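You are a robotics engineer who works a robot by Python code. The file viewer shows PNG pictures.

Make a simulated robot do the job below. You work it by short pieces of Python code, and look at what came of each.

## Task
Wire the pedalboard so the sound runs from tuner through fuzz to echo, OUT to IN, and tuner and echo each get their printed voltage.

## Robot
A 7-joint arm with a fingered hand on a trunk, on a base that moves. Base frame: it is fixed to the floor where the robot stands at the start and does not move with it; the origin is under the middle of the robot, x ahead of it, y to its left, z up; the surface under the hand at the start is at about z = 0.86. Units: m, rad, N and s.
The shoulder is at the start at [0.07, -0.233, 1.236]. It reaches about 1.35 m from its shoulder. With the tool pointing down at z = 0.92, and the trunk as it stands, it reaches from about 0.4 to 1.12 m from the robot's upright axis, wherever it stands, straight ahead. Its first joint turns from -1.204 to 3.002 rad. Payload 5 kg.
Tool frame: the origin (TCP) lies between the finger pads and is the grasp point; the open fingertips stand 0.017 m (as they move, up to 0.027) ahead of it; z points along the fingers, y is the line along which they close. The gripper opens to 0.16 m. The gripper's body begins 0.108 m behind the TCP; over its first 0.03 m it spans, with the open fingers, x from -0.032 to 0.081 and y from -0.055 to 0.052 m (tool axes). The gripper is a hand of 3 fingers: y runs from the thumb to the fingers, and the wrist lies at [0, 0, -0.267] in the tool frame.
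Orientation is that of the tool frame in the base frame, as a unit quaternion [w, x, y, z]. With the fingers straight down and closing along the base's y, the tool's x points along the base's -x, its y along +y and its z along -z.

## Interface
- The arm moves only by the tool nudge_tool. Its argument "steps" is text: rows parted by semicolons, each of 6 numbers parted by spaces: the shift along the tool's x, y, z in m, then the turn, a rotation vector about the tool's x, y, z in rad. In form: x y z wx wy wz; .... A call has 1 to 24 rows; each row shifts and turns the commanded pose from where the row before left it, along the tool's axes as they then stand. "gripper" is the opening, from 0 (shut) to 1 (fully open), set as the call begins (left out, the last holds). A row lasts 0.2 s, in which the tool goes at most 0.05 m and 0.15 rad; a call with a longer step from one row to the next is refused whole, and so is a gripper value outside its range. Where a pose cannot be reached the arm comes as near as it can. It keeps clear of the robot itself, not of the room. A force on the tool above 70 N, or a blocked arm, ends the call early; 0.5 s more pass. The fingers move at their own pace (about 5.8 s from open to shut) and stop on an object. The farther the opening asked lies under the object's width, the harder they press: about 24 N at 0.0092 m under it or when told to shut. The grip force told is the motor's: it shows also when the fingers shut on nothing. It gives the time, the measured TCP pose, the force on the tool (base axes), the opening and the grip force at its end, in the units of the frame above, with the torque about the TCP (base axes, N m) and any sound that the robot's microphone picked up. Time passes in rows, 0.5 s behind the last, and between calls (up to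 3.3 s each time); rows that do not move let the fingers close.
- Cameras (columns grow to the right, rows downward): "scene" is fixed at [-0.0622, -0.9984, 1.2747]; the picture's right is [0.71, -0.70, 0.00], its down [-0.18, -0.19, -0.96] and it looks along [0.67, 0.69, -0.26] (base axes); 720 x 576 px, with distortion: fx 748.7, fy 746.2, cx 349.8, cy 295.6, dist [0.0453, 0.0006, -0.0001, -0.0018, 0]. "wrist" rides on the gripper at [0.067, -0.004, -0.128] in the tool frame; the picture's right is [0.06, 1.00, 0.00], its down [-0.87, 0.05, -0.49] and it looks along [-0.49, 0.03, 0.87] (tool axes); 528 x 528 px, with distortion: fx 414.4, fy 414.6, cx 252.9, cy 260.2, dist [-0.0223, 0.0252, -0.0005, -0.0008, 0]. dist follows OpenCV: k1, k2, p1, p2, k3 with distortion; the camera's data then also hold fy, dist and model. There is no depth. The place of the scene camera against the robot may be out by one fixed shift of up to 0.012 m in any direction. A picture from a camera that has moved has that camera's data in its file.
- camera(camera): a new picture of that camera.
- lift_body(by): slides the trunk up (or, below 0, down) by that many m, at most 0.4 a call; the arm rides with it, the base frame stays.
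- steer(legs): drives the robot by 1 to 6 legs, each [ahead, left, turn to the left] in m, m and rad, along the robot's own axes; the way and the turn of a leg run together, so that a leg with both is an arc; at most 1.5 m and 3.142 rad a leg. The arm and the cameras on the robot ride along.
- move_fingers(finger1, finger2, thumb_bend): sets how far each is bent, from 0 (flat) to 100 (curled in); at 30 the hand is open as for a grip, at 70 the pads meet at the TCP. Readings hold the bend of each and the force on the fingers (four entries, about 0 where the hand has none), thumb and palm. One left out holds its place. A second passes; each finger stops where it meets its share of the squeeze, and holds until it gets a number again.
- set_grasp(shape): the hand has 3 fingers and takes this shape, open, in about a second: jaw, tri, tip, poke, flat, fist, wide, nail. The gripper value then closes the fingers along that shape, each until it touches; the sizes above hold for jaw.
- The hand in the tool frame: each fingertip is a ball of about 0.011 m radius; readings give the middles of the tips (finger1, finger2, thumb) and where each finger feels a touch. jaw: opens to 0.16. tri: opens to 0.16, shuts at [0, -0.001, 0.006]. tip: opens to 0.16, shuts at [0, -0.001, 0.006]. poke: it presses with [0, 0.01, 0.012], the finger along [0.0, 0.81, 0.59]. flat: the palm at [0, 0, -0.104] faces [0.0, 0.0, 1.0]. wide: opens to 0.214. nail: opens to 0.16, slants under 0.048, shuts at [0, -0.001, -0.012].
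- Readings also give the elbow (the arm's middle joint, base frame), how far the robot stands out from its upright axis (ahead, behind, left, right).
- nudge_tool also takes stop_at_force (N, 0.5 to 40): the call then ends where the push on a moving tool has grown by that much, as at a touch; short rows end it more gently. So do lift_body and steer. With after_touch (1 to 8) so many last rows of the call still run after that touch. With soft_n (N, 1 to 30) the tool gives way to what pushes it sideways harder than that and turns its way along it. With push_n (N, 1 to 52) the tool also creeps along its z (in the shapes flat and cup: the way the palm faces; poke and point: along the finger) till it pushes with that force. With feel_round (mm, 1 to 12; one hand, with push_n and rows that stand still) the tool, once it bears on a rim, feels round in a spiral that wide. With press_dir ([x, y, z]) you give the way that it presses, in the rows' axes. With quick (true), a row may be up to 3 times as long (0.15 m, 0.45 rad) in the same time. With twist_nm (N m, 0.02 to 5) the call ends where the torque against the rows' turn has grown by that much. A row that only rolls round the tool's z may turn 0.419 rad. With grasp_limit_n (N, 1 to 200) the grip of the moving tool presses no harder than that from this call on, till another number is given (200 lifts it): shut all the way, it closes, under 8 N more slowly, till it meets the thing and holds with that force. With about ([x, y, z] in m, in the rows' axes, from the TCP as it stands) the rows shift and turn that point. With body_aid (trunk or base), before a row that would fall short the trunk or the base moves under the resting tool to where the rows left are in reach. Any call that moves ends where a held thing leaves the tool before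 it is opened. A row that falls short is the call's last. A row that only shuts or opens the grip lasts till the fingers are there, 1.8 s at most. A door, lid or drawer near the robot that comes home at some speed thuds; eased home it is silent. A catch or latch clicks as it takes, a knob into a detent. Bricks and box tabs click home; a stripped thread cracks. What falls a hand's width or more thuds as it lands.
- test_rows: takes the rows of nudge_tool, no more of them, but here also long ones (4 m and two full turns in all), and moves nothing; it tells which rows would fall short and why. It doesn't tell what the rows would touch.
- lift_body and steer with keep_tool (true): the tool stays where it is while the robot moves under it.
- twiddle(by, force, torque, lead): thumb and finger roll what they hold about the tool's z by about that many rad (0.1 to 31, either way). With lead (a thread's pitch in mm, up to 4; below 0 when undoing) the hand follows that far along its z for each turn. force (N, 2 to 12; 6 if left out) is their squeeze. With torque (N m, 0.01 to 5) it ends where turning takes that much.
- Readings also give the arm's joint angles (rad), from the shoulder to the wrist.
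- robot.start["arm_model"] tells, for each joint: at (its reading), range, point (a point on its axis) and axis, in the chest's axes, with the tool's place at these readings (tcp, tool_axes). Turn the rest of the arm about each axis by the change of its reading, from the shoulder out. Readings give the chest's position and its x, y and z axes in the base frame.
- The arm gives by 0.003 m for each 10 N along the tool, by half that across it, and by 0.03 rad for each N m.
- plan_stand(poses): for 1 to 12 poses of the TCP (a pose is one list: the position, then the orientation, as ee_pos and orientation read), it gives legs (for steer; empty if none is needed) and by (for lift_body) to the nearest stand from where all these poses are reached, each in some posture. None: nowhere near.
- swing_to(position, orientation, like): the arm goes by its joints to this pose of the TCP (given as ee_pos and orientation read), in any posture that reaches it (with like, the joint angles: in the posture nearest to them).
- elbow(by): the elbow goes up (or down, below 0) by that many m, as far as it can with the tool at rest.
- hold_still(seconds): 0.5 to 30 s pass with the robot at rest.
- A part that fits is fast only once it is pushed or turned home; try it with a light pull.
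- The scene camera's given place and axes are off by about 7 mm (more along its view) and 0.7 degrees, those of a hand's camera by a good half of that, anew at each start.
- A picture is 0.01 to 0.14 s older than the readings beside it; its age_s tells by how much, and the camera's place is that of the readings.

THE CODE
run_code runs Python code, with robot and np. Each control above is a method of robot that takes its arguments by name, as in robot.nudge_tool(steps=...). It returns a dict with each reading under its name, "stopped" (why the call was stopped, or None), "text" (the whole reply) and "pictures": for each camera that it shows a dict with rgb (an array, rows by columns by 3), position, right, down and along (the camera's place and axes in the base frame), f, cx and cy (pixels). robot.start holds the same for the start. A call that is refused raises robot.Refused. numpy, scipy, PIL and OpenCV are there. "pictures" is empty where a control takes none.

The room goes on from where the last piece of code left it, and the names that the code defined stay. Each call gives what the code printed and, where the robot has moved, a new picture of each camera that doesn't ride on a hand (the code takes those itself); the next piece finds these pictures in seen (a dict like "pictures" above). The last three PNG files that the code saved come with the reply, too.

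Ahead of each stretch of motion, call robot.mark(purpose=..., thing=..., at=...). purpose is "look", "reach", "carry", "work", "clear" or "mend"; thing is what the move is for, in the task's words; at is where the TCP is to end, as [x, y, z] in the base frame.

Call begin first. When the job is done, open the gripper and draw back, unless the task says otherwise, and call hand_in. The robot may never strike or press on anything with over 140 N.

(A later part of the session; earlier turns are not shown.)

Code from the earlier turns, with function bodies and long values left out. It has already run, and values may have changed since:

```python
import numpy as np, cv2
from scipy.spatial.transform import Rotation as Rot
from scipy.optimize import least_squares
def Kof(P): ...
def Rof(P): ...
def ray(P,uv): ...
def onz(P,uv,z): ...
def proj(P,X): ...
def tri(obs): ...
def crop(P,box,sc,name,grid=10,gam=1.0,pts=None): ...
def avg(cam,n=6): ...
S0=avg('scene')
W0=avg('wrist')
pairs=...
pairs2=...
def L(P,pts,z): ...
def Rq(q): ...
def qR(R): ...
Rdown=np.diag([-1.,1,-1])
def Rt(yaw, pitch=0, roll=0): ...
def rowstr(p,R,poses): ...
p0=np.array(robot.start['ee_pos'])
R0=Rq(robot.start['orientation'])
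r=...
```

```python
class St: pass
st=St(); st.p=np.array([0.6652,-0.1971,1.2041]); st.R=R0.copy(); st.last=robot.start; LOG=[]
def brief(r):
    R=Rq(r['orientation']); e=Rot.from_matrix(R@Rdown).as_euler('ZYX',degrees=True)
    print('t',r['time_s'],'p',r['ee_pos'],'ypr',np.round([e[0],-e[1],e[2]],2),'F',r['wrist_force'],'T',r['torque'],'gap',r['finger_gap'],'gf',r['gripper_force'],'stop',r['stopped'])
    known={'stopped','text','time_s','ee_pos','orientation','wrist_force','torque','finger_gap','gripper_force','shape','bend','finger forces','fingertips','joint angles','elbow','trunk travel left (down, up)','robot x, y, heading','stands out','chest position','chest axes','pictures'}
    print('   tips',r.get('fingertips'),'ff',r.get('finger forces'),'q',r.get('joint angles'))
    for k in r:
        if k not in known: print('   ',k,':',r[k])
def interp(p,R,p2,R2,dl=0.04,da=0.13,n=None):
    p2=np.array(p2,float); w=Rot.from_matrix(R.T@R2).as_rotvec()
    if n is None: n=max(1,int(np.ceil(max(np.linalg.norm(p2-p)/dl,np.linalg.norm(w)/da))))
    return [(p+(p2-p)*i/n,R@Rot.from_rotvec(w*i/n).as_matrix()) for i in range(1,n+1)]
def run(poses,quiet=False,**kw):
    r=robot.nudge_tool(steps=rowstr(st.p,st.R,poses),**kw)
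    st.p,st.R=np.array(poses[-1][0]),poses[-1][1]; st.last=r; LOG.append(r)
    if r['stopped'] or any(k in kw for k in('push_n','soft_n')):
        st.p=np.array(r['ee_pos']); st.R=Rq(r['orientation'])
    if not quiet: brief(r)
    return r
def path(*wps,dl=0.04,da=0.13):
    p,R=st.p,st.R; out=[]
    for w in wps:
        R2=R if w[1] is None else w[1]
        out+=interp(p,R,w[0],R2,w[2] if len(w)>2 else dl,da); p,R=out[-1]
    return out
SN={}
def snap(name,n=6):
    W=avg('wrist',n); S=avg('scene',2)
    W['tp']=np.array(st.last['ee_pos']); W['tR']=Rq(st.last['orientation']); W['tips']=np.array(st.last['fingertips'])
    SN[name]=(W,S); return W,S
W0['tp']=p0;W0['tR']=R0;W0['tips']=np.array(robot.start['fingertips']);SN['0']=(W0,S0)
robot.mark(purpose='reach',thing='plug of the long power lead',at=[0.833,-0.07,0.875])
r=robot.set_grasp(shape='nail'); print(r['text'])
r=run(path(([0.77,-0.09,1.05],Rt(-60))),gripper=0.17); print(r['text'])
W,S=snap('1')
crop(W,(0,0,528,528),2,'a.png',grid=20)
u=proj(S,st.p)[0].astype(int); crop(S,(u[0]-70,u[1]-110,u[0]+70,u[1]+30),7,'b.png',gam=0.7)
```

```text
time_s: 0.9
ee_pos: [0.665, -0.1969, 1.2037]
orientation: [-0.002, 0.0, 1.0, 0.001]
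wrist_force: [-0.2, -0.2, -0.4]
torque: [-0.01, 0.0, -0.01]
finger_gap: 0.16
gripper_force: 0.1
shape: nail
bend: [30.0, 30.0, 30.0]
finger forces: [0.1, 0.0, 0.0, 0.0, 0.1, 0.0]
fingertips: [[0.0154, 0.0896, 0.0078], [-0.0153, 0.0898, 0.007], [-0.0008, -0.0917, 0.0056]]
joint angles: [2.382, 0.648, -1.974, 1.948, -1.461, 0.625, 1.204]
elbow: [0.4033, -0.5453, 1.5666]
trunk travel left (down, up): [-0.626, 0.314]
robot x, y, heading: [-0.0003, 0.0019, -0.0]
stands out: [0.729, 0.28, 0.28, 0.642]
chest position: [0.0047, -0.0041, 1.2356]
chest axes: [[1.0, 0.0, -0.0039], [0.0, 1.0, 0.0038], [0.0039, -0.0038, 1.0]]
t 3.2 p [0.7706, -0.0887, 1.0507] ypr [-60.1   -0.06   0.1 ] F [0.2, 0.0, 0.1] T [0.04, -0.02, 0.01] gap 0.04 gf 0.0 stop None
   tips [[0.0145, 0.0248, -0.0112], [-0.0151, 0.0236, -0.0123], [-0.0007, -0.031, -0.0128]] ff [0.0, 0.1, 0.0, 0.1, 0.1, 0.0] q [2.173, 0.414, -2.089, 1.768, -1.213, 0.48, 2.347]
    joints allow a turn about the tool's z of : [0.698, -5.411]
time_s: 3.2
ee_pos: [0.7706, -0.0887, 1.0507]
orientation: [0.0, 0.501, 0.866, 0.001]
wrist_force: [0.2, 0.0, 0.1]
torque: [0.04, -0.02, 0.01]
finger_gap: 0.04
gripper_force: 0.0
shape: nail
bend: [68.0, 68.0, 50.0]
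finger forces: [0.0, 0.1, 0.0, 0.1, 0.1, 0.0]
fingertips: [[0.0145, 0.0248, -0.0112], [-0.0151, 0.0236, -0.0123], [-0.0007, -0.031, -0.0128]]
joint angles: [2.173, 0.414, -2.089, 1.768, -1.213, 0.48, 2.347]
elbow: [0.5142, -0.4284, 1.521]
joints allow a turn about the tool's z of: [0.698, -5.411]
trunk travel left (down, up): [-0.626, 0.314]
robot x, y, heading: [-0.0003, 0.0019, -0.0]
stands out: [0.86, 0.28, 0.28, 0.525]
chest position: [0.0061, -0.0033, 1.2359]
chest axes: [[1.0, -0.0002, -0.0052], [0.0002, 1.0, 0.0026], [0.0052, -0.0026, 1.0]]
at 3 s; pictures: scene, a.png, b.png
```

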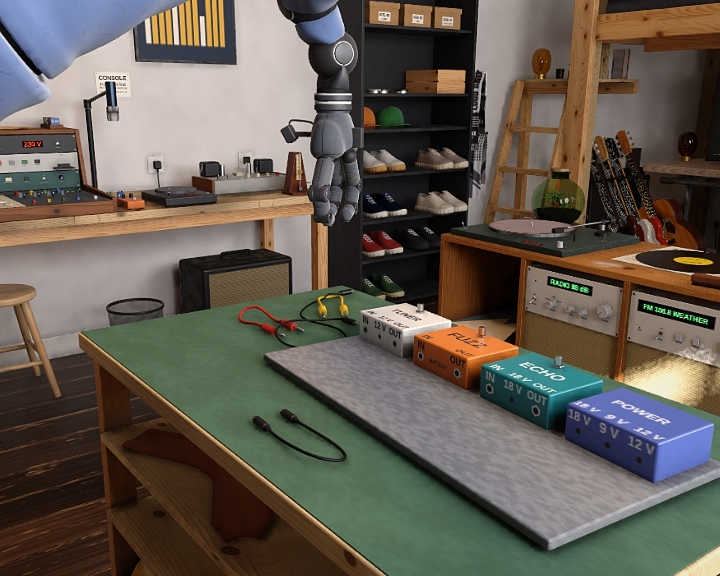

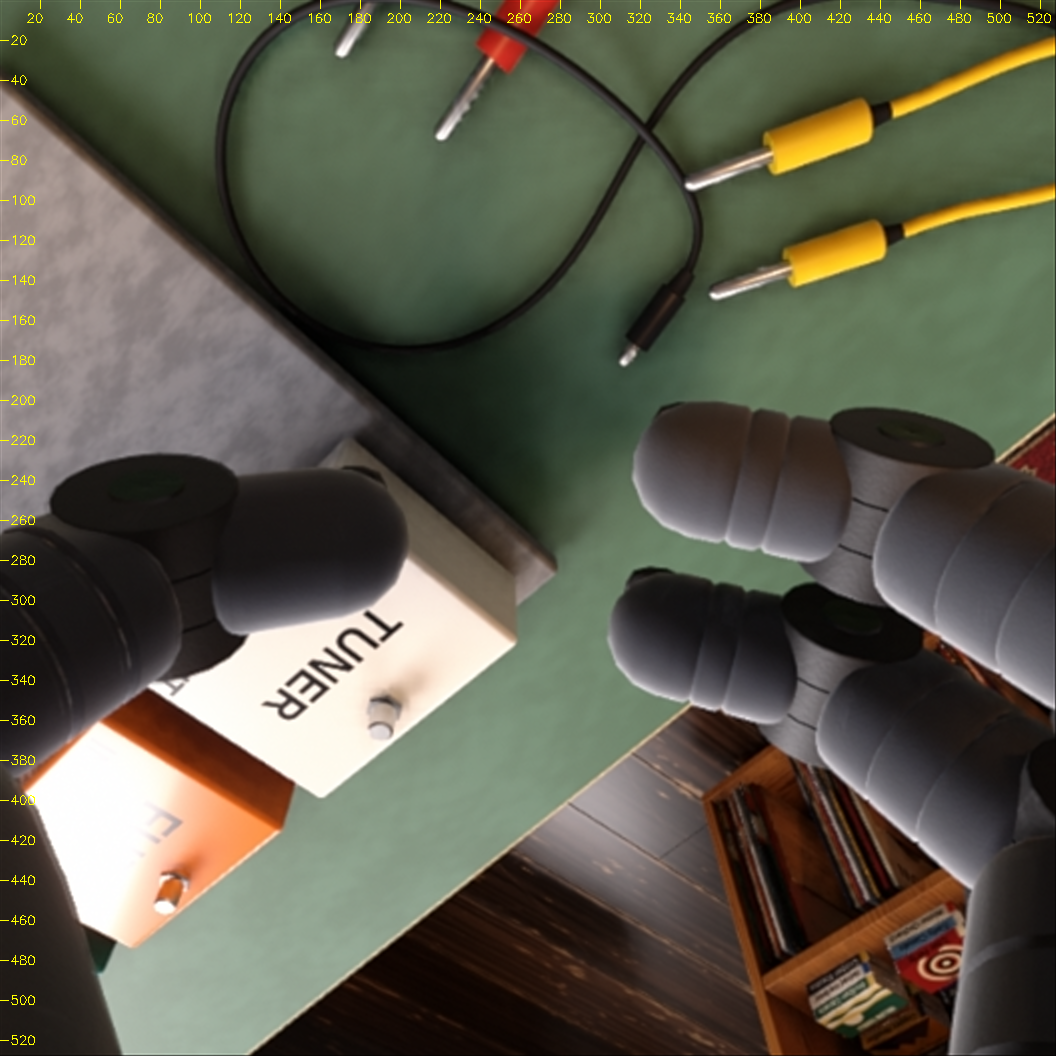

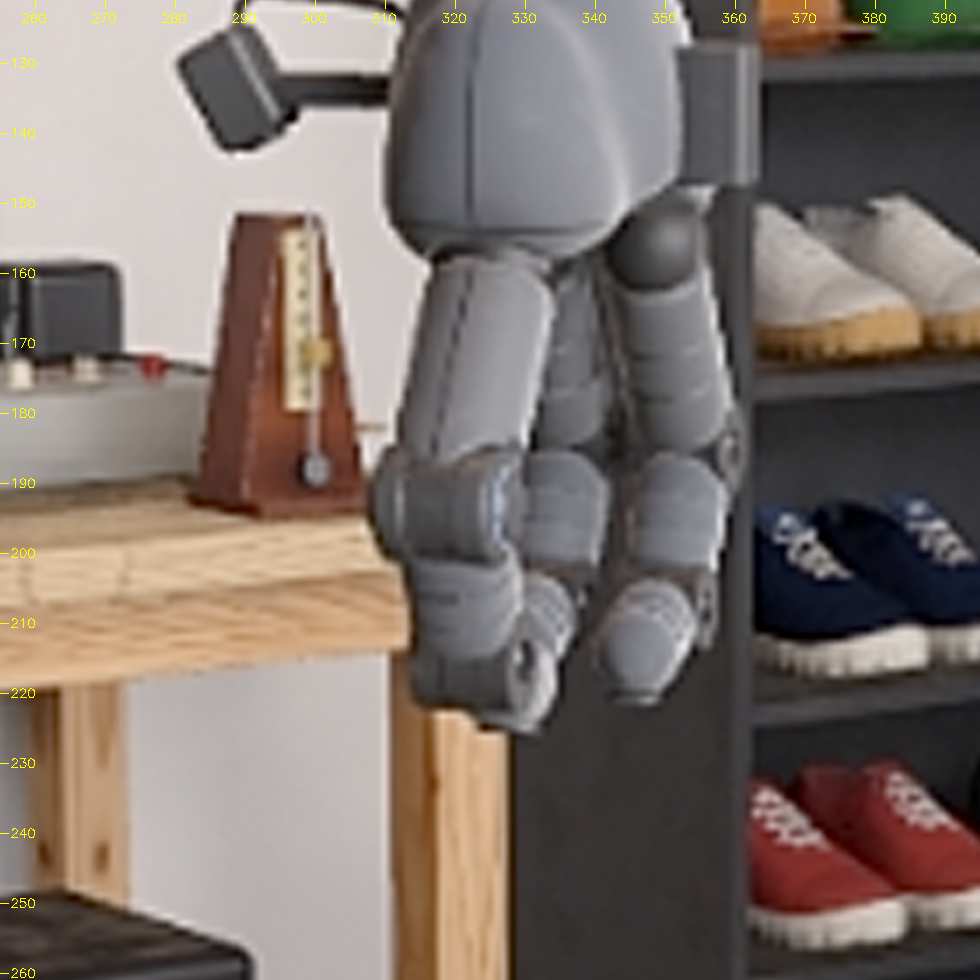

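```python
r=robot.move_fingers(finger1=55,finger2=60,thumb_bend=60); st.last=r; print(r['text'])
W,S=snap('2')
crop(W,(0,0,528,528),2,'a.png',grid=20)
u=proj(S,st.p)[0].astype(int); crop(S,(u[0]-70,u[1]-110,u[0]+70,u[1]+30),7,'b.png',gam=0.7)
```

```text
time_s: 5.3
ee_pos: [0.7696, -0.087, 1.0517]
orientation: [-0.001, 0.5, 0.866, 0.0]
wrist_force: [0.4, 0.4, -0.5]
mean force: [-0.17, -0.07, 0.13]
torque: [-0.04, 0.01, 0.03]
finger_gap: 0.0588
gripper_force: 0.0
shape: fingers
bend: [55.0, 60.0, 59.0]
finger forces: [0.1, 0.0, 0.1, 0.1, 0.0, 0.0]
fingertips: [[0.0143, 0.0399, 0.006], [-0.0154, 0.0299, 0.0062], [0.0005, -0.0323, 0.0039]]
joint angles: [2.173, 0.412, -2.089, 1.766, -1.216, 0.482, 2.346]
elbow: [0.5146, -0.4262, 1.5186]
trunk travel left (down, up): [-0.626, 0.314]
robot x, y, heading: [-0.0003, 0.0019, -0.0]
stands out: [0.851, 0.28, 0.28, 0.524]
chest position: [0.0063, -0.0039, 1.2355]
chest axes: [[1.0, 0.0, -0.0047], [0.0, 1.0, 0.0029], [0.0047, -0.0029, 1.0]]
at 5 s; pictures: scene, a.png, b.png
```

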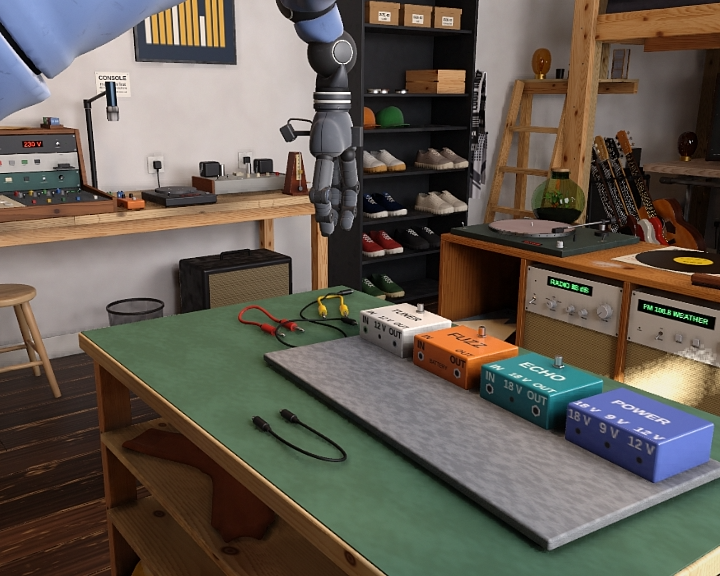

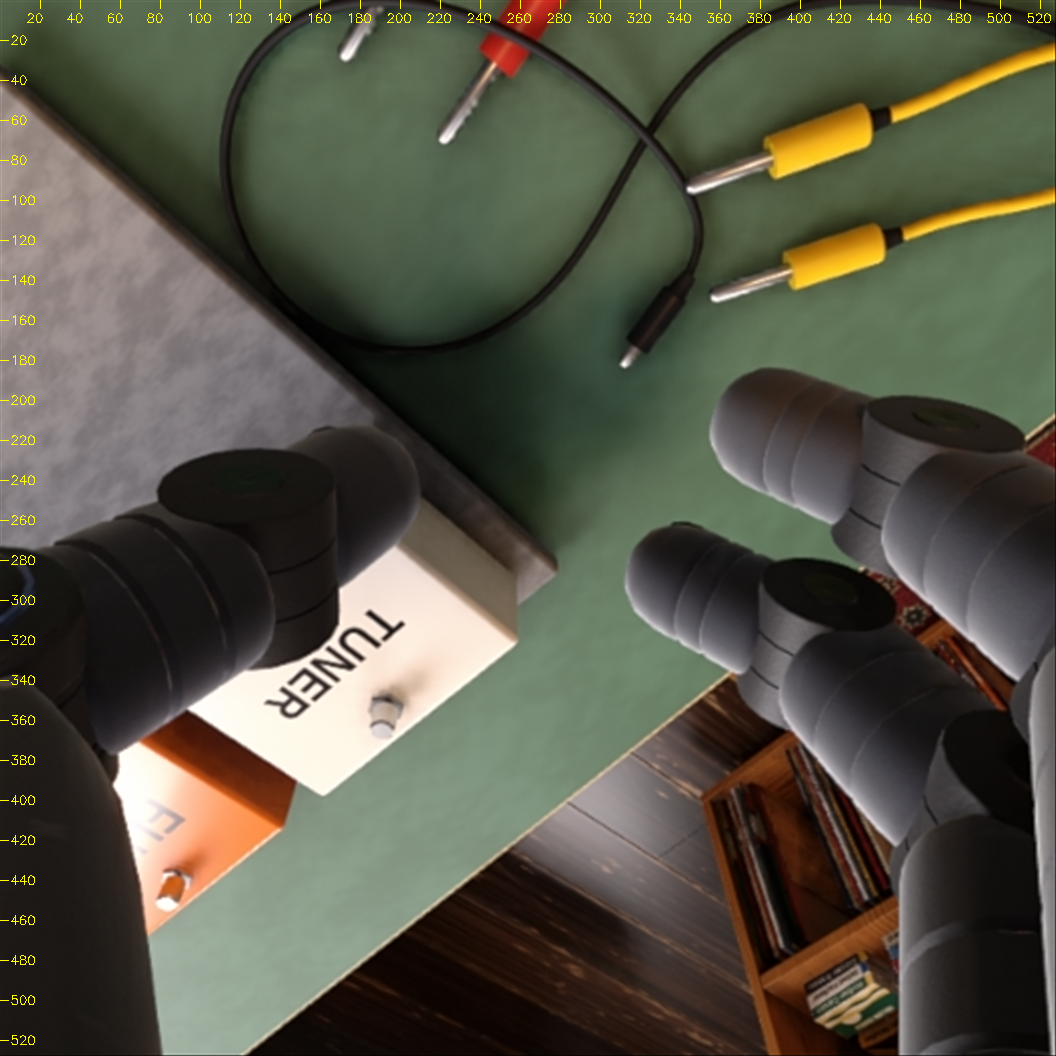

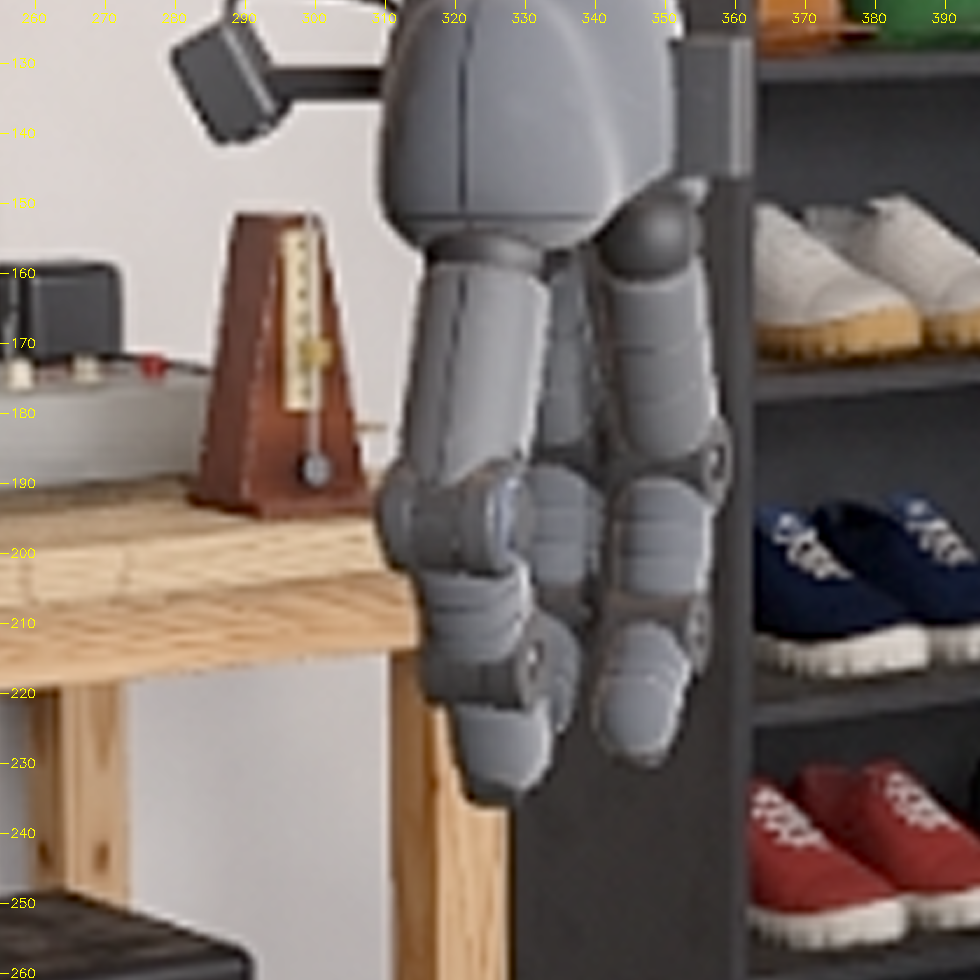

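```python
W2,S2=SN['2']
print({k:v for k,v in W2.items() if k!='rgb'})
for k in '012':
    W=SN[k][0]; print(W['tR'].T@(W['position']-W['tp']), (W['tR'].T@Rof(W)).T.ravel())
crop(W2,(280,30,470,200),6,'a.png',gam=0.7)
crop(W2,(60,200,300,480),4,'b.png',gam=1.0)
crop(W0,(320,225,430,295),10,'c.png',gam=0.7)
```

```text
{'position': array([ 0.7347, -0.0317,  1.1787]), 'right': array([ 0.833 ,  0.5531, -0.0005]), 'down': array([ 0.4817, -0.725 ,  0.4921]), 'along': array([ 0.2719, -0.4102, -0.8705]), 'f': 414.4, 'cx': 252.9, 'cy': 260.2, 'fy': 414.6, 'dist': array([-0.0223,  0.0252, -0.0005, -0.0008,  0.    ]), 'model': 'radial', 'age_s': 0.092, 'sd': 2.973754405975342, 'tp': array([ 0.7696, -0.087 ,  1.0517]), 'tR': array([[-0.5   ,  0.866 , -0.0017],
       [ 0.866 ,  0.5   ,  0.001 ],
       [ 0.0017, -0.001 , -1.    ]]), 'tips': array([[ 0.0143,  0.0399,  0.006 ],
       [-0.0154,  0.0299,  0.0062],
       [ 0.0005, -0.0323,  0.0039]])}
[ 0.0645 -0.0025 -0.125 ] [ 0.0622  0.9981  0.0007 -0.8687  0.0545 -0.4924 -0.4914  0.03    0.8704]
[ 0.0668 -0.0033 -0.1269] [ 0.0641  0.9979 -0.0012 -0.8696  0.0553 -0.4908 -0.4898  0.0325  0.8713]
[ 0.0656 -0.0027 -0.1269] [ 0.0625  0.9979 -0.0004 -0.8679  0.0542 -0.4937 -0.4927  0.0313  0.8696]
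at 5 s; pictures: a.png, b.png, c.png
```

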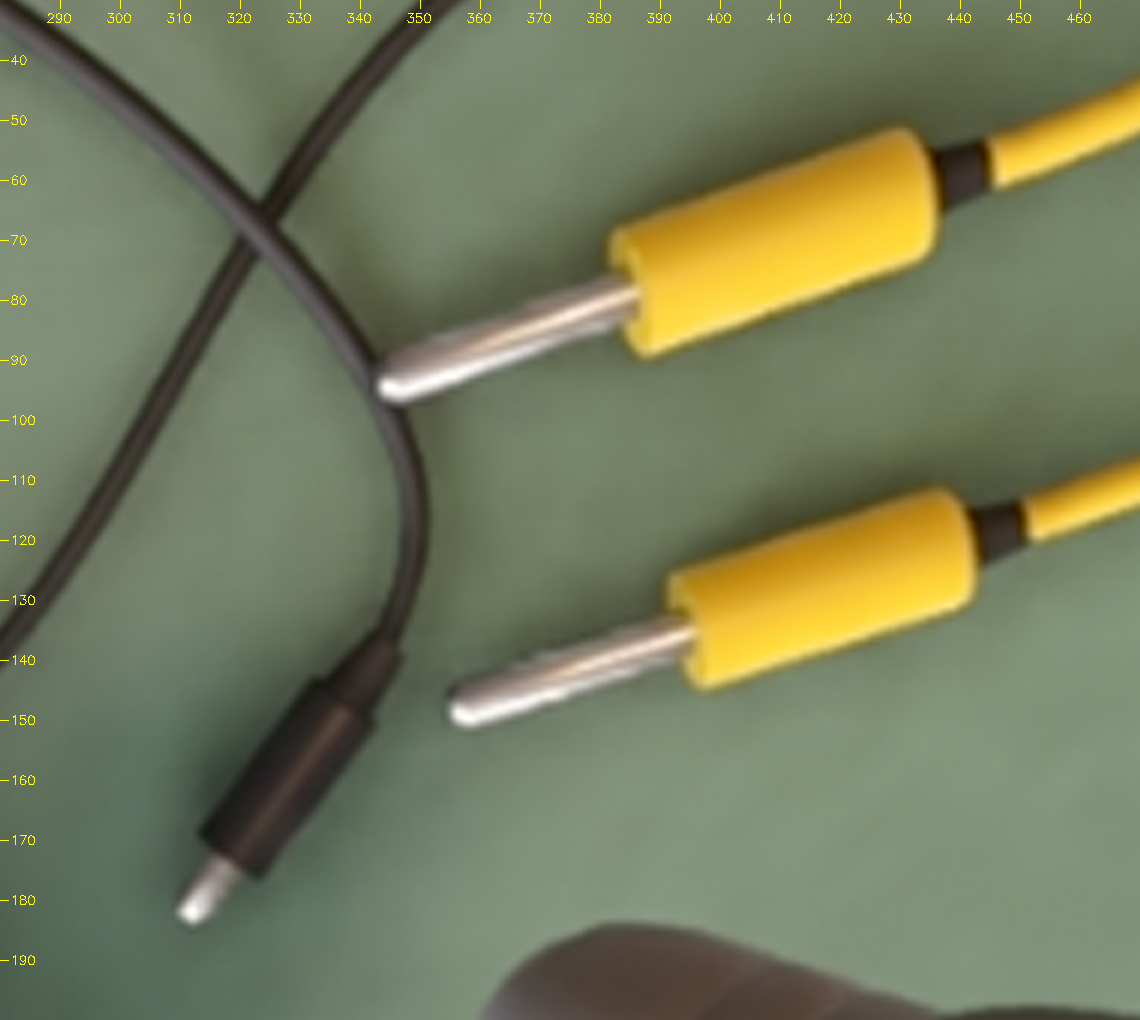

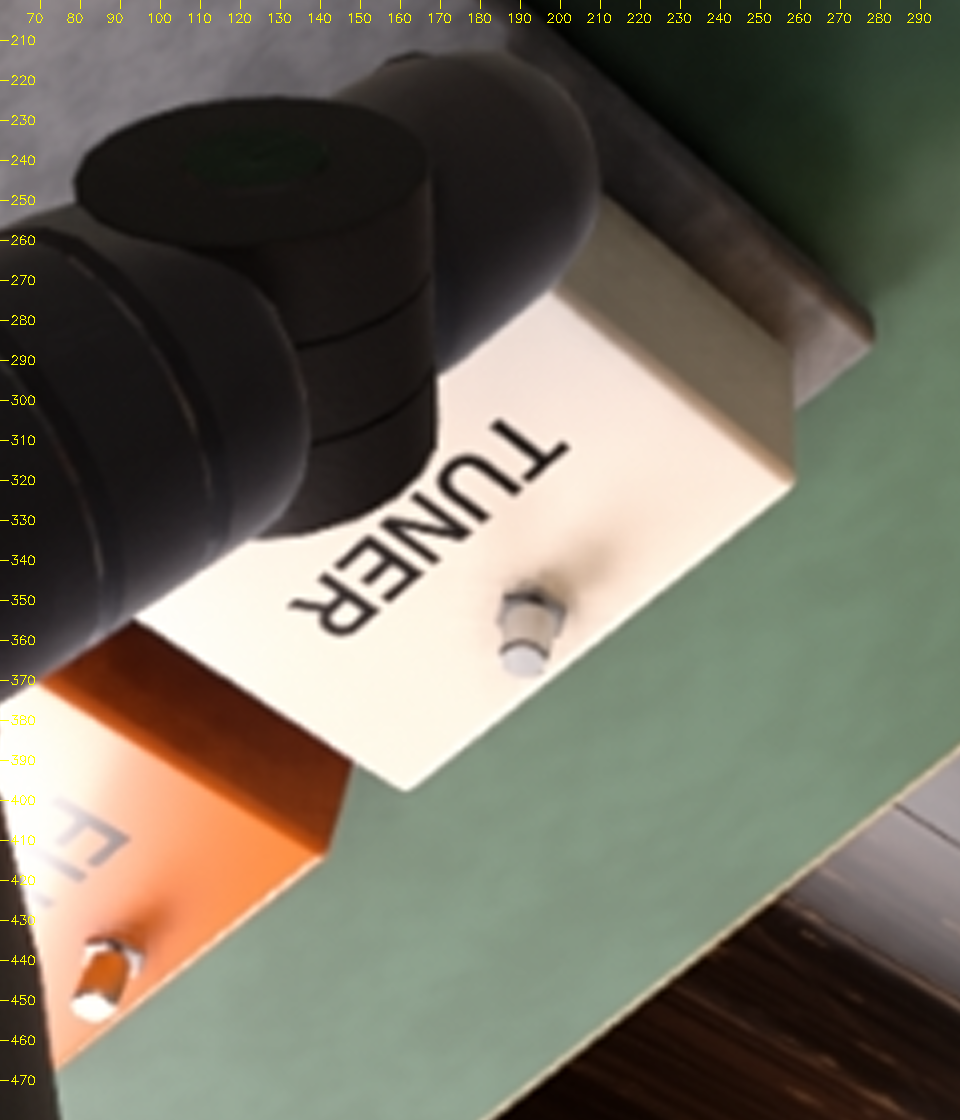

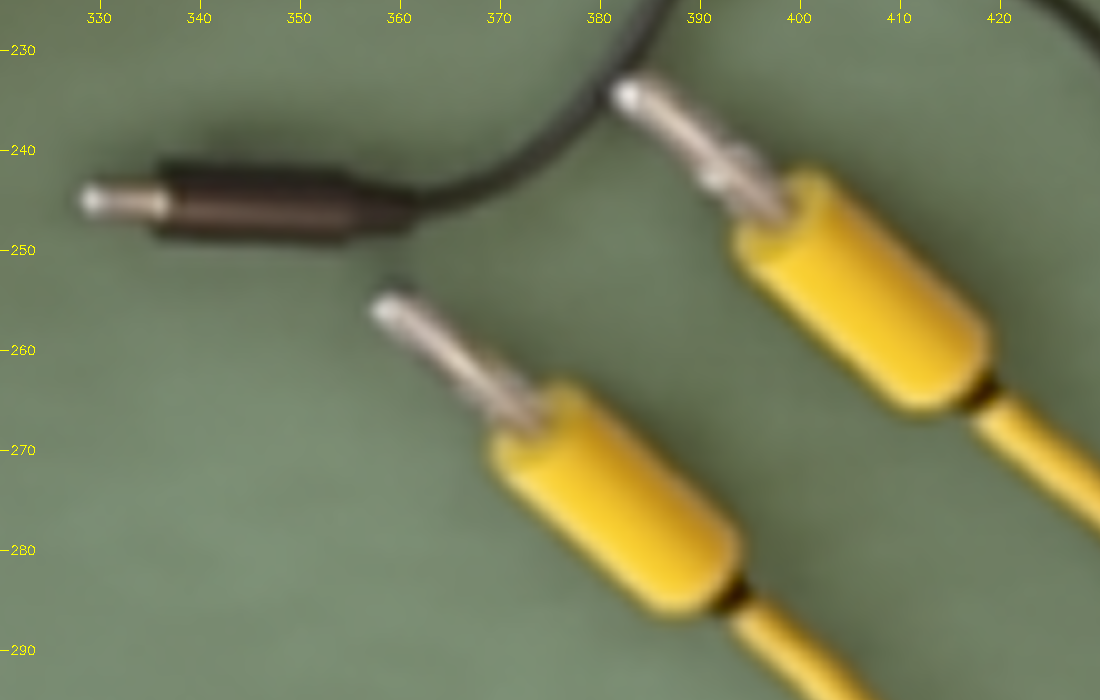

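```python
for k in '012':
    W=SN[k][0]; print(W['position'],W['tp'],Rof(W).T.ravel())
print([ (k,v['position']) for k,v in LOG[0]['pictures'].items()],[ (k,v['position']) for k,v in robot.start['pictures'].items()])
r=robot.camera(camera='wrist'); print(r.keys(), r['pictures']['wrist']['position'])
W1=SN['1'][0]
def gray(P): return cv2.cvtColor(np.clip(P['rgb'],0,255).astype(np.uint8),cv2.COLOR_RGB2GRAY)
pts=np.array([[346,94],[358,148],[312,182],[222,69],[441,59],[190,360],[258,321],[84,450],[277,284]],np.float32)
p1,ok,err=cv2.calcOpticalFlowPyrLK(gray(W2),gray(W1),pts,None,winSize=(21,21))
for a,b,z in zip(pts,p1,[.868]*5+[.93,.92,.93,.875]): print(a,b-a,proj(W1,onz(W2,a,z))[0]-a)
am=robot.start['arm_model']
def fk(r):
    q=np.array(r['joint angles'])-np.array(am['at']); T=np.eye(4)
    for i in range(7):
        a=np.array(am['axis'][i]);a/=np.linalg.norm(a);p=np.array(am['point'][i]);Ri=Rot.from_rotvec(a*q[i]).as_matrix()
        Ti=np.eye(4);Ti[:3,:3]=Ri;Ti[:3,3]=p-Ri@p;T=T@Ti
    C=np.array(r['chest axes']).T
    return np.array(r['chest position'])+C@(T[:3,:3]@np.array(am['tcp'])+T[:3,3])
for r in (robot.start,LOG[0],st.last): print(fk(r),r['ee_pos'])
```

```text
[ 0.601  -0.1999  1.3292] [ 0.6652 -0.1971  1.2041] [-0.0622  0.9981  0.0014  0.8697  0.0535  0.4908  0.4897  0.0317 -0.8713]
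[ 0.7343 -0.0327  1.1777] [ 0.7706 -0.0887  1.0507] [ 0.8331  0.553   0.003   0.4809 -0.7271  0.49    0.2732 -0.4069 -0.8717]
[ 0.7347 -0.0317  1.1787] [ 0.7696 -0.087   1.0517] [ 0.833   0.5531 -0.0005  0.4817 -0.725   0.4921  0.2719 -0.4102 -0.8705]
[] [('scene', array([-0.0622, -0.9984,  1.2747])), ('wrist', array([ 0.601 , -0.1999,  1.3292]))]
dict_keys(['stopped', 'text', 'taken', 'pictures']) [ 0.7347 -0.0317  1.1787]
[346.  94.] [-0.6172 -1.758 ] [-0.0472  0.4006]
[358. 148.] [-0.2835 -1.3723] [0.0018 0.5117]
[312. 182.] [-0.1889 -0.9736] [-0.0638  0.6491]
[222.  69.] [-1.4762 -1.728 ] [-0.364   0.4028]
[441.  59.] [ 0.2689 -2.366 ] [0.0123 0.2899]
[190. 360.] [-0.5883  0.6151] [-0.1904  1.5287]
[258. 321.] [-0.2077  0.1809] [0.0538 1.1926]
[ 84. 450.] [-21.2116  30.0293] [-0.7793  2.2785]
[277. 284.] [-0.347  -0.2085] [-0.0763  1.0051]
[ 0.6607 -0.1911  1.2078] [0.6652, -0.1971, 1.2041]
[ 0.7663 -0.0845  1.0559] [0.7706, -0.0887, 1.0507]
[ 0.7665 -0.0849  1.0561] [0.7696, -0.087, 1.0517]
at 5 s; pictures: none, as the robot has not moved
```

```python
OBS={}
def add(fr,**kw):
    for k,v in kw.items(): OBS.setdefault(k,{})[fr]=v
for k,(a,b) in {**pairs,**pairs2}.items():
    if k in('tc','y1tip','y2tip','k1tip','r1tip','r2tip','k2tip'): continue
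    add('S',**{k:a}); add('0',**{k:b})
add('0',y1tip=(383.4,234.4),y2tip=(359.5,255.6),y1rear=(419,265.3),y2rear=(393.8,285.3),k1tip=(329.8,245),k1face=(335.7,245),k1back=(354.7,245.8),k1rear=(361.5,246),r1tip=(379,132.8),r2tip=(369,168.3),bc2=(258.5,266),tT=(229.8,240))
add('2',y1tip=(346.3,92.7),y2tip=(357.8,147.2),y1rear=(445,57.3),y2rear=(450.7,116.8),k1tip=(312.3,181),k1face=(318.3,172.7),k1back=(337.3,146.8),k1rear=(344.3,137),r1tip=(173.5,26),r2tip=(222.3,67.7),tsw=(190.8,364.5),fsw=(83.3,451.5),tBL=(258.8,321.5),tBR=(161.3,398.3),fBL=(142,414),bc2=(278.8,285.5),tT=(192.5,317.3))
add('S',y1tip=(323.8,315.9),y2tip=(345.7,314.9),k1tip=(356,322.8),r1tip=(283.2,334.2),r2tip=(302.6,329.6))
def orth(R):
    U,_,V=np.linalg.svd(R); return U@V
def withpose(P,pos,R):
    Q=dict(P);Q['position']=pos;Q['right'],Q['down'],Q['along']=R.T;return Q
def pert(P,x):
    R=orth(Rof(P)); return withpose(P,P['position']+R@x[:3],R@Rot.from_rotvec(x[3:6]).as_matrix())
def fproj(P,X):
    Xc=(np.atleast_2d(X)-P['position'])@Rof(P); x=Xc[:,0]/Xc[:,2];y=Xc[:,1]/Xc[:,2];k1,k2,p1,p2,k3=P['dist'];r2=x*x+y*y;d=1+k1*r2+k2*r2*r2
    return np.c_[P['f']*(x*d+2*p1*x*y+p2*(r2+2*x*x))+P['cx'],P['fy']*(y*d+p1*(r2+2*y*y)+2*p2*x*y)+P['cy']]
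SAMEZ=[['tIN','t12','tOUT','fIN','fOUT','eIN','e18','eOUT','p18','p9','p12'],['tTL','tTR','tBR','tBL','fTL','fTR','fBL'],['tsw','fsw','esw'],['bc','bc2'],['r1tip','r2tip','y1tip','y2tip','r1rear','r2rear','y1rear','y2rear']]
ZPRI={}
CAM={};PT={}
def BA(verbose=True):
    global CAM,PT,EXT
    names=[k for k in OBS if len(OBS[k])>=2]; frs=sorted({f for k in names for f in OBS[k] if f!='S'})
    raw=lambda f:S0 if f=='S' else SN[f][0]
    X0=np.array([PT[k] if k in PT else tri([(raw(f),uv) for f,uv in OBS[k].items()])[0] for k in names])
    nf=len(frs); x0=np.r_[np.zeros(12+6*nf),X0.ravel()]
    idx={f:[i for i,k in enumerate(names) if f in OBS[k]] for f in frs+['S']}
    uvs={f:np.array([OBS[names[i]][f] for i in idx[f]]) for f in idx}
    def cams(x):
        C={'S':pert(S0,x[:6])}
        for i,f in enumerate(frs): C[f]=pert(raw(f),x[6:12]+x[12+6*i:18+6*i])
        return C
    def res(x):
        C=cams(x);X=x[12+6*nf:].reshape(-1,3)
        r=[x[:3]/np.array([.007,.007,.01]),x[3:6]/.01,x[6:9]/.003,x[9:12]/.006,(x[12:12+6*nf].reshape(-1,6)/np.array([.0008]*3+[.0025]*3)).ravel()]
        for f in idx: r.append(((fproj(C[f],X[idx[f]])-uvs[f])/(0.35 if f=='S' else 0.6)).ravel())
        for g in SAMEZ:
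            z=np.array([X[names.index(k),2] for k in g if k in names])
            if len(z)>1:r.append((z-z.mean())/0.0004)
        r.append(np.array([(X[names.index(k),2]-z)/s for k,(z,s) in ZPRI.items()]))
        return np.concatenate(r)
    so=least_squares(res,x0,loss='soft_l1',f_scale=2,x_scale=0.001);x=so.x
    CAM=cams(x);PT.update(dict(zip(names,x[12+6*nf:].reshape(-1,3))));EXT=x[6:12]
    if verbose:
        print('cost',so.cost,'scene',x[:6],'wrist',EXT)
        for k in names: print(k,PT[k],{f:np.round(fproj(CAM[f],PT[k])[0]-uv,1).tolist() for f,uv in OBS[k].items()})
BA()
Wc=CAM['2']
def totool(W,X): return W['tR'].T@(X-W['tp'])
def on_toolx(W,uv,x):
    o,d=ray(W,uv);o=totool(W,o);d=W['tR'].T@d;return o+d*(x-o[0])/d[0]
print(totool(Wc,Wc['position']))
for n,uv,x in [('thumb knuckle',(124,241),0.015),('tk edge1',(79,246),0.015),('tk edge2',(167,241),0.015),('f2 kn',(414,296),-0.003),('f2e',(381,294),-0.003),('f1 kn',(472,211),0.027)]: print(n,on_toolx(Wc,uv,x))
tp=Wc['tp']+Wc['tips']@Wc['tR'].T
crop(W2,(0,150,528,450),3,'a.png',grid=20,gam=0.5,pts=fproj(Wc,tp))
```

```text
cost 19.403745538490423 scene [-0.0077  0.0013  0.01   -0.0058 -0.003  -0.0027] wrist [-0.0042  0.     -0.0005  0.0105  0.0052  0.0006]
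tIN [ 0.7472 -0.1901  0.8985] {'S': [-0.1, 0.1], '0': [-0.1, 0.2]}
t12 [ 0.7391 -0.2291  0.8984] {'S': [-0.1, -0.0], '0': [-0.2, 0.2]}
tOUT [ 0.7312 -0.2679  0.8984] {'S': [-0.1, -0.1], '0': [-0.2, 0.2]}
fIN [ 0.7181 -0.3309  0.8984] {'S': [-0.0, -0.1], '0': [-0.1, 0.0]}
fOUT [ 0.7018 -0.4093  0.8986] {'S': [0.1, 0.1], '0': [0.2, -0.1]}
tTL [ 0.7524 -0.1726  0.9244] {'S': [-0.3, -0.0], '0': [-0.4, 0.4]}
tTR [ 0.7275 -0.2873  0.9247] {'S': [0.4, 0.1], '0': [0.7, -0.5]}
tBR [ 0.819  -0.306   0.9242] {'S': [-0.1, -0.1], '0': [0.1, 0.2], '2': [-0.2, 0.3]}
tBL [ 0.8427 -0.1908  0.9246] {'S': [0.1, -0.1], '0': [-0.4, -0.2], '2': [0.2, -0.3]}
fTL [ 0.7228 -0.3129  0.9246] {'S': [-0.2, 0.2], '0': [-0.3, 0.4]}
fTR [ 0.6993 -0.427   0.9244] {'S': [0.1, -0.2], '0': [0.1, -0.3]}
fBL [ 0.8134 -0.3313  0.9246] {'S': [0.2, -0.1], '0': [-0.1, 0.1], '2': [-0.1, -0.5]}
tsw [ 0.8159 -0.2449  0.939 ] {'S': [-0.1, -0.3], '0': [-0.3, 0.1], '2': [-0.0, -0.0]}
fsw [ 0.7868 -0.3861  0.9395] {'S': [-0.0, 0.3], '0': [0.1, 0.5], '2': [-0.2, -0.2]}
bc [ 0.594  -0.1259  0.8783] {'S': [-0.2, -0.1], '0': [-0.3, 0.1]}
r1rear [0.6907 0.007  0.8719] {'S': [0.6, -0.0], '0': [0.6, -0.6]}
r2rear [0.7304 0.0041 0.8719] {'S': [0.4, -0.1], '0': [0.4, -0.5]}
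y1tip [ 0.8064 -0.0272  0.872 ] {'0': [0.4, -0.2], '2': [0.0, 0.3], 'S': [-0.1, 0.0]}
y2tip [ 0.8376 -0.0514  0.8721] {'0': [0.0, 0.1], '2': [0.1, 0.2], 'S': [-0.2, 0.3]}
y1rear [0.847 0.027 0.872] {'0': [-0.5, 0.1], '2': [0.0, -0.2]}
y2rear [0.8787 0.0022 0.872 ] {'0': [0.0, 0.1], '2': [-0.0, -0.0]}
k1tip [ 0.826  -0.0908  0.8693] {'0': [-0.1, -0.3], '2': [0.1, -0.2], 'S': [0.2, -0.1]}
k1face [ 0.8259 -0.0832  0.8694] {'0': [0.0, -0.0], '2': [0.0, 0.0]}
k1back [ 0.8251 -0.0596  0.8706] {'0': [-0.0, 0.1], '2': [-0.0, -0.0]}
k1rear [ 0.8247 -0.0512  0.871 ] {'0': [-0.1, 0.1], '2': [-0.0, -0.1]}
r1tip [ 0.6872 -0.058   0.872 ] {'0': [0.4, 0.4], '2': [-0.3, 0.1], 'S': [0.0, 0.1]}
r2tip [ 0.7264 -0.0615  0.872 ] {'0': [0.2, 0.2], '2': [-0.0, 0.2], 'S': [-0.2, 0.1]}
bc2 [ 0.856  -0.1782  0.8785] {'0': [-0.4, -0.4], '2': [0.3, -0.1]}
tT [ 0.7982 -0.2137  0.9274] {'0': [0.1, -0.4], '2': [0.2, 0.2]}
[ 0.0656 -0.0069 -0.127 ]
thumb knuckle [ 0.015  -0.0374 -0.0282]
tk edge1 [ 0.015  -0.0477 -0.0324]
tk edge2 [ 0.015  -0.0262 -0.0268]
f2 kn [-0.003   0.0485 -0.0198]
f2e [-0.003   0.0381 -0.0196]
f1 kn [ 0.027   0.0561 -0.0223]
at 5 s; pictures: a.png
```

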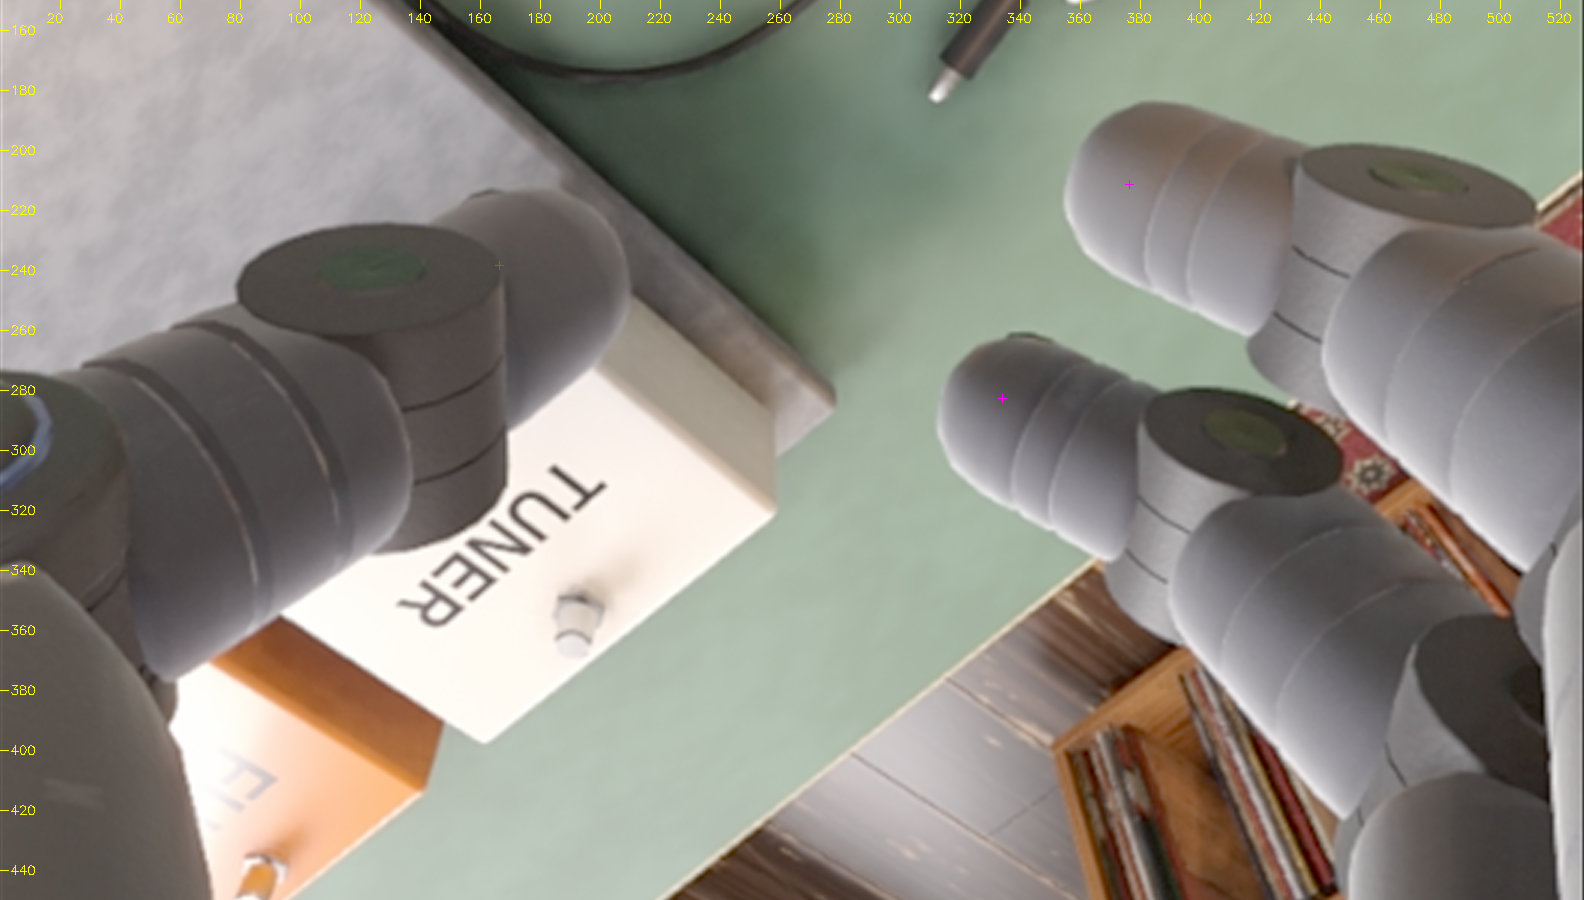

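```python
from scipy.ndimage import map_coordinates, gaussian_filter1d
def samp(P,pts):
    im=np.sqrt(np.clip(P['rgb'],0,255)/255.)
    return np.stack([map_coordinates(im[...,c],[pts[...,1],pts[...,0]],order=1,mode='nearest') for c in range(3)],-1)
def edge_along(P,p,n,half):
    t=np.arange(-half,half+.01,.25);v=samp(P,np.array(p)[None]+t[:,None]*np.array(n)[None])
    g=np.linalg.norm(gaussian_filter1d(v,3,axis=0,order=1),axis=1);i=np.argmax(g);return np.array(p)+t[i]*np.array(n),g[i]
def crays(P,uv):
    x=cv2.undistortPoints(np.array(uv,float).reshape(-1,1,2),Kof(P),np.array(P['dist'],float))[:,0];d=np.c_[x,np.ones(len(x))];return d/np.linalg.norm(d,axis=1)[:,None]
def ballpts(P,c,r,a0,a1,half=7):
    return np.array([edge_along(P,np.array(c)+r*n,n,half)[0] for n in [np.array([np.cos(a),np.sin(a)]) for a in np.radians(np.linspace(a0,a1,12))]])
BALL=[('2',0,ballpts(W2,(388,217),32,125,275)),('2',1,ballpts(W2,(340,289),27,125,250)),('2',2,ballpts(W2,(175,247),34,-90,45)),
('1',0,ballpts(W1,(351,235),34,105,225)),('1',1,ballpts(W1,(334,316),29,110,230)),('1',2,ballpts(W1,(166,271),38,-40,70))]
allp=lambda f:np.vstack([b[2] for b in BALL if b[0]==f])
crop(W2,(100,160,460,360),4,'a.png',grid=20,gam=0.5,pts=allp('2'))
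crop(W1,(100,160,460,360),4,'b.png',grid=20,gam=0.5,pts=allp('1'))
Ec=np.array([0.067,-0.004,-0.128]); ER=orth(np.mean([SN[k][0]['tR'].T@Rof(SN[k][0]) for k in '012'],0))
for f,i,pp in BALL:
    d=crays(SN[f][0],pp); c=np.linalg.lstsq(d,np.ones(len(d)),rcond=None)[0]; ca=1/np.linalg.norm(c);c*=ca
    tip=SN[f][0]['tips'][i]; dist=np.linalg.norm(tip-Ec)
    print(f,i,'r',dist*np.sqrt(1-ca*ca),'seen-minus-read (tool)',Ec+ER@c*dist-tip,'cam',c*dist-ER.T@(tip-Ec))
```

```text
2 0 r 0.01045604564893125 seen-minus-read (tool) [-0.0008  0.0055 -0.0023] cam [ 0.0055  0.0021 -0.0014]
2 1 r 0.010905786865459462 seen-minus-read (tool) [-0.0025  0.0054 -0.0031] cam [ 0.0052  0.004  -0.0013]
2 2 r 0.010910409823986333 seen-minus-read (tool) [-0.0027  0.0062 -0.0002] cam [0.0061 0.0028 0.0013]
1 0 r 0.010358038822388128 seen-minus-read (tool) [-0.0015  0.0046 -0.0019] cam [ 0.0045  0.0025 -0.0008]
1 1 r 0.011471664629595922 seen-minus-read (tool) [-0.0014  0.0069 -0.0029] cam [ 0.0067  0.003  -0.0016]
1 2 r 0.011950093813869486 seen-minus-read (tool) [-0.0029  0.0035 -0.001 ] cam [0.0033 0.0032 0.0007]
at 5 s; pictures: a.png, b.png
```

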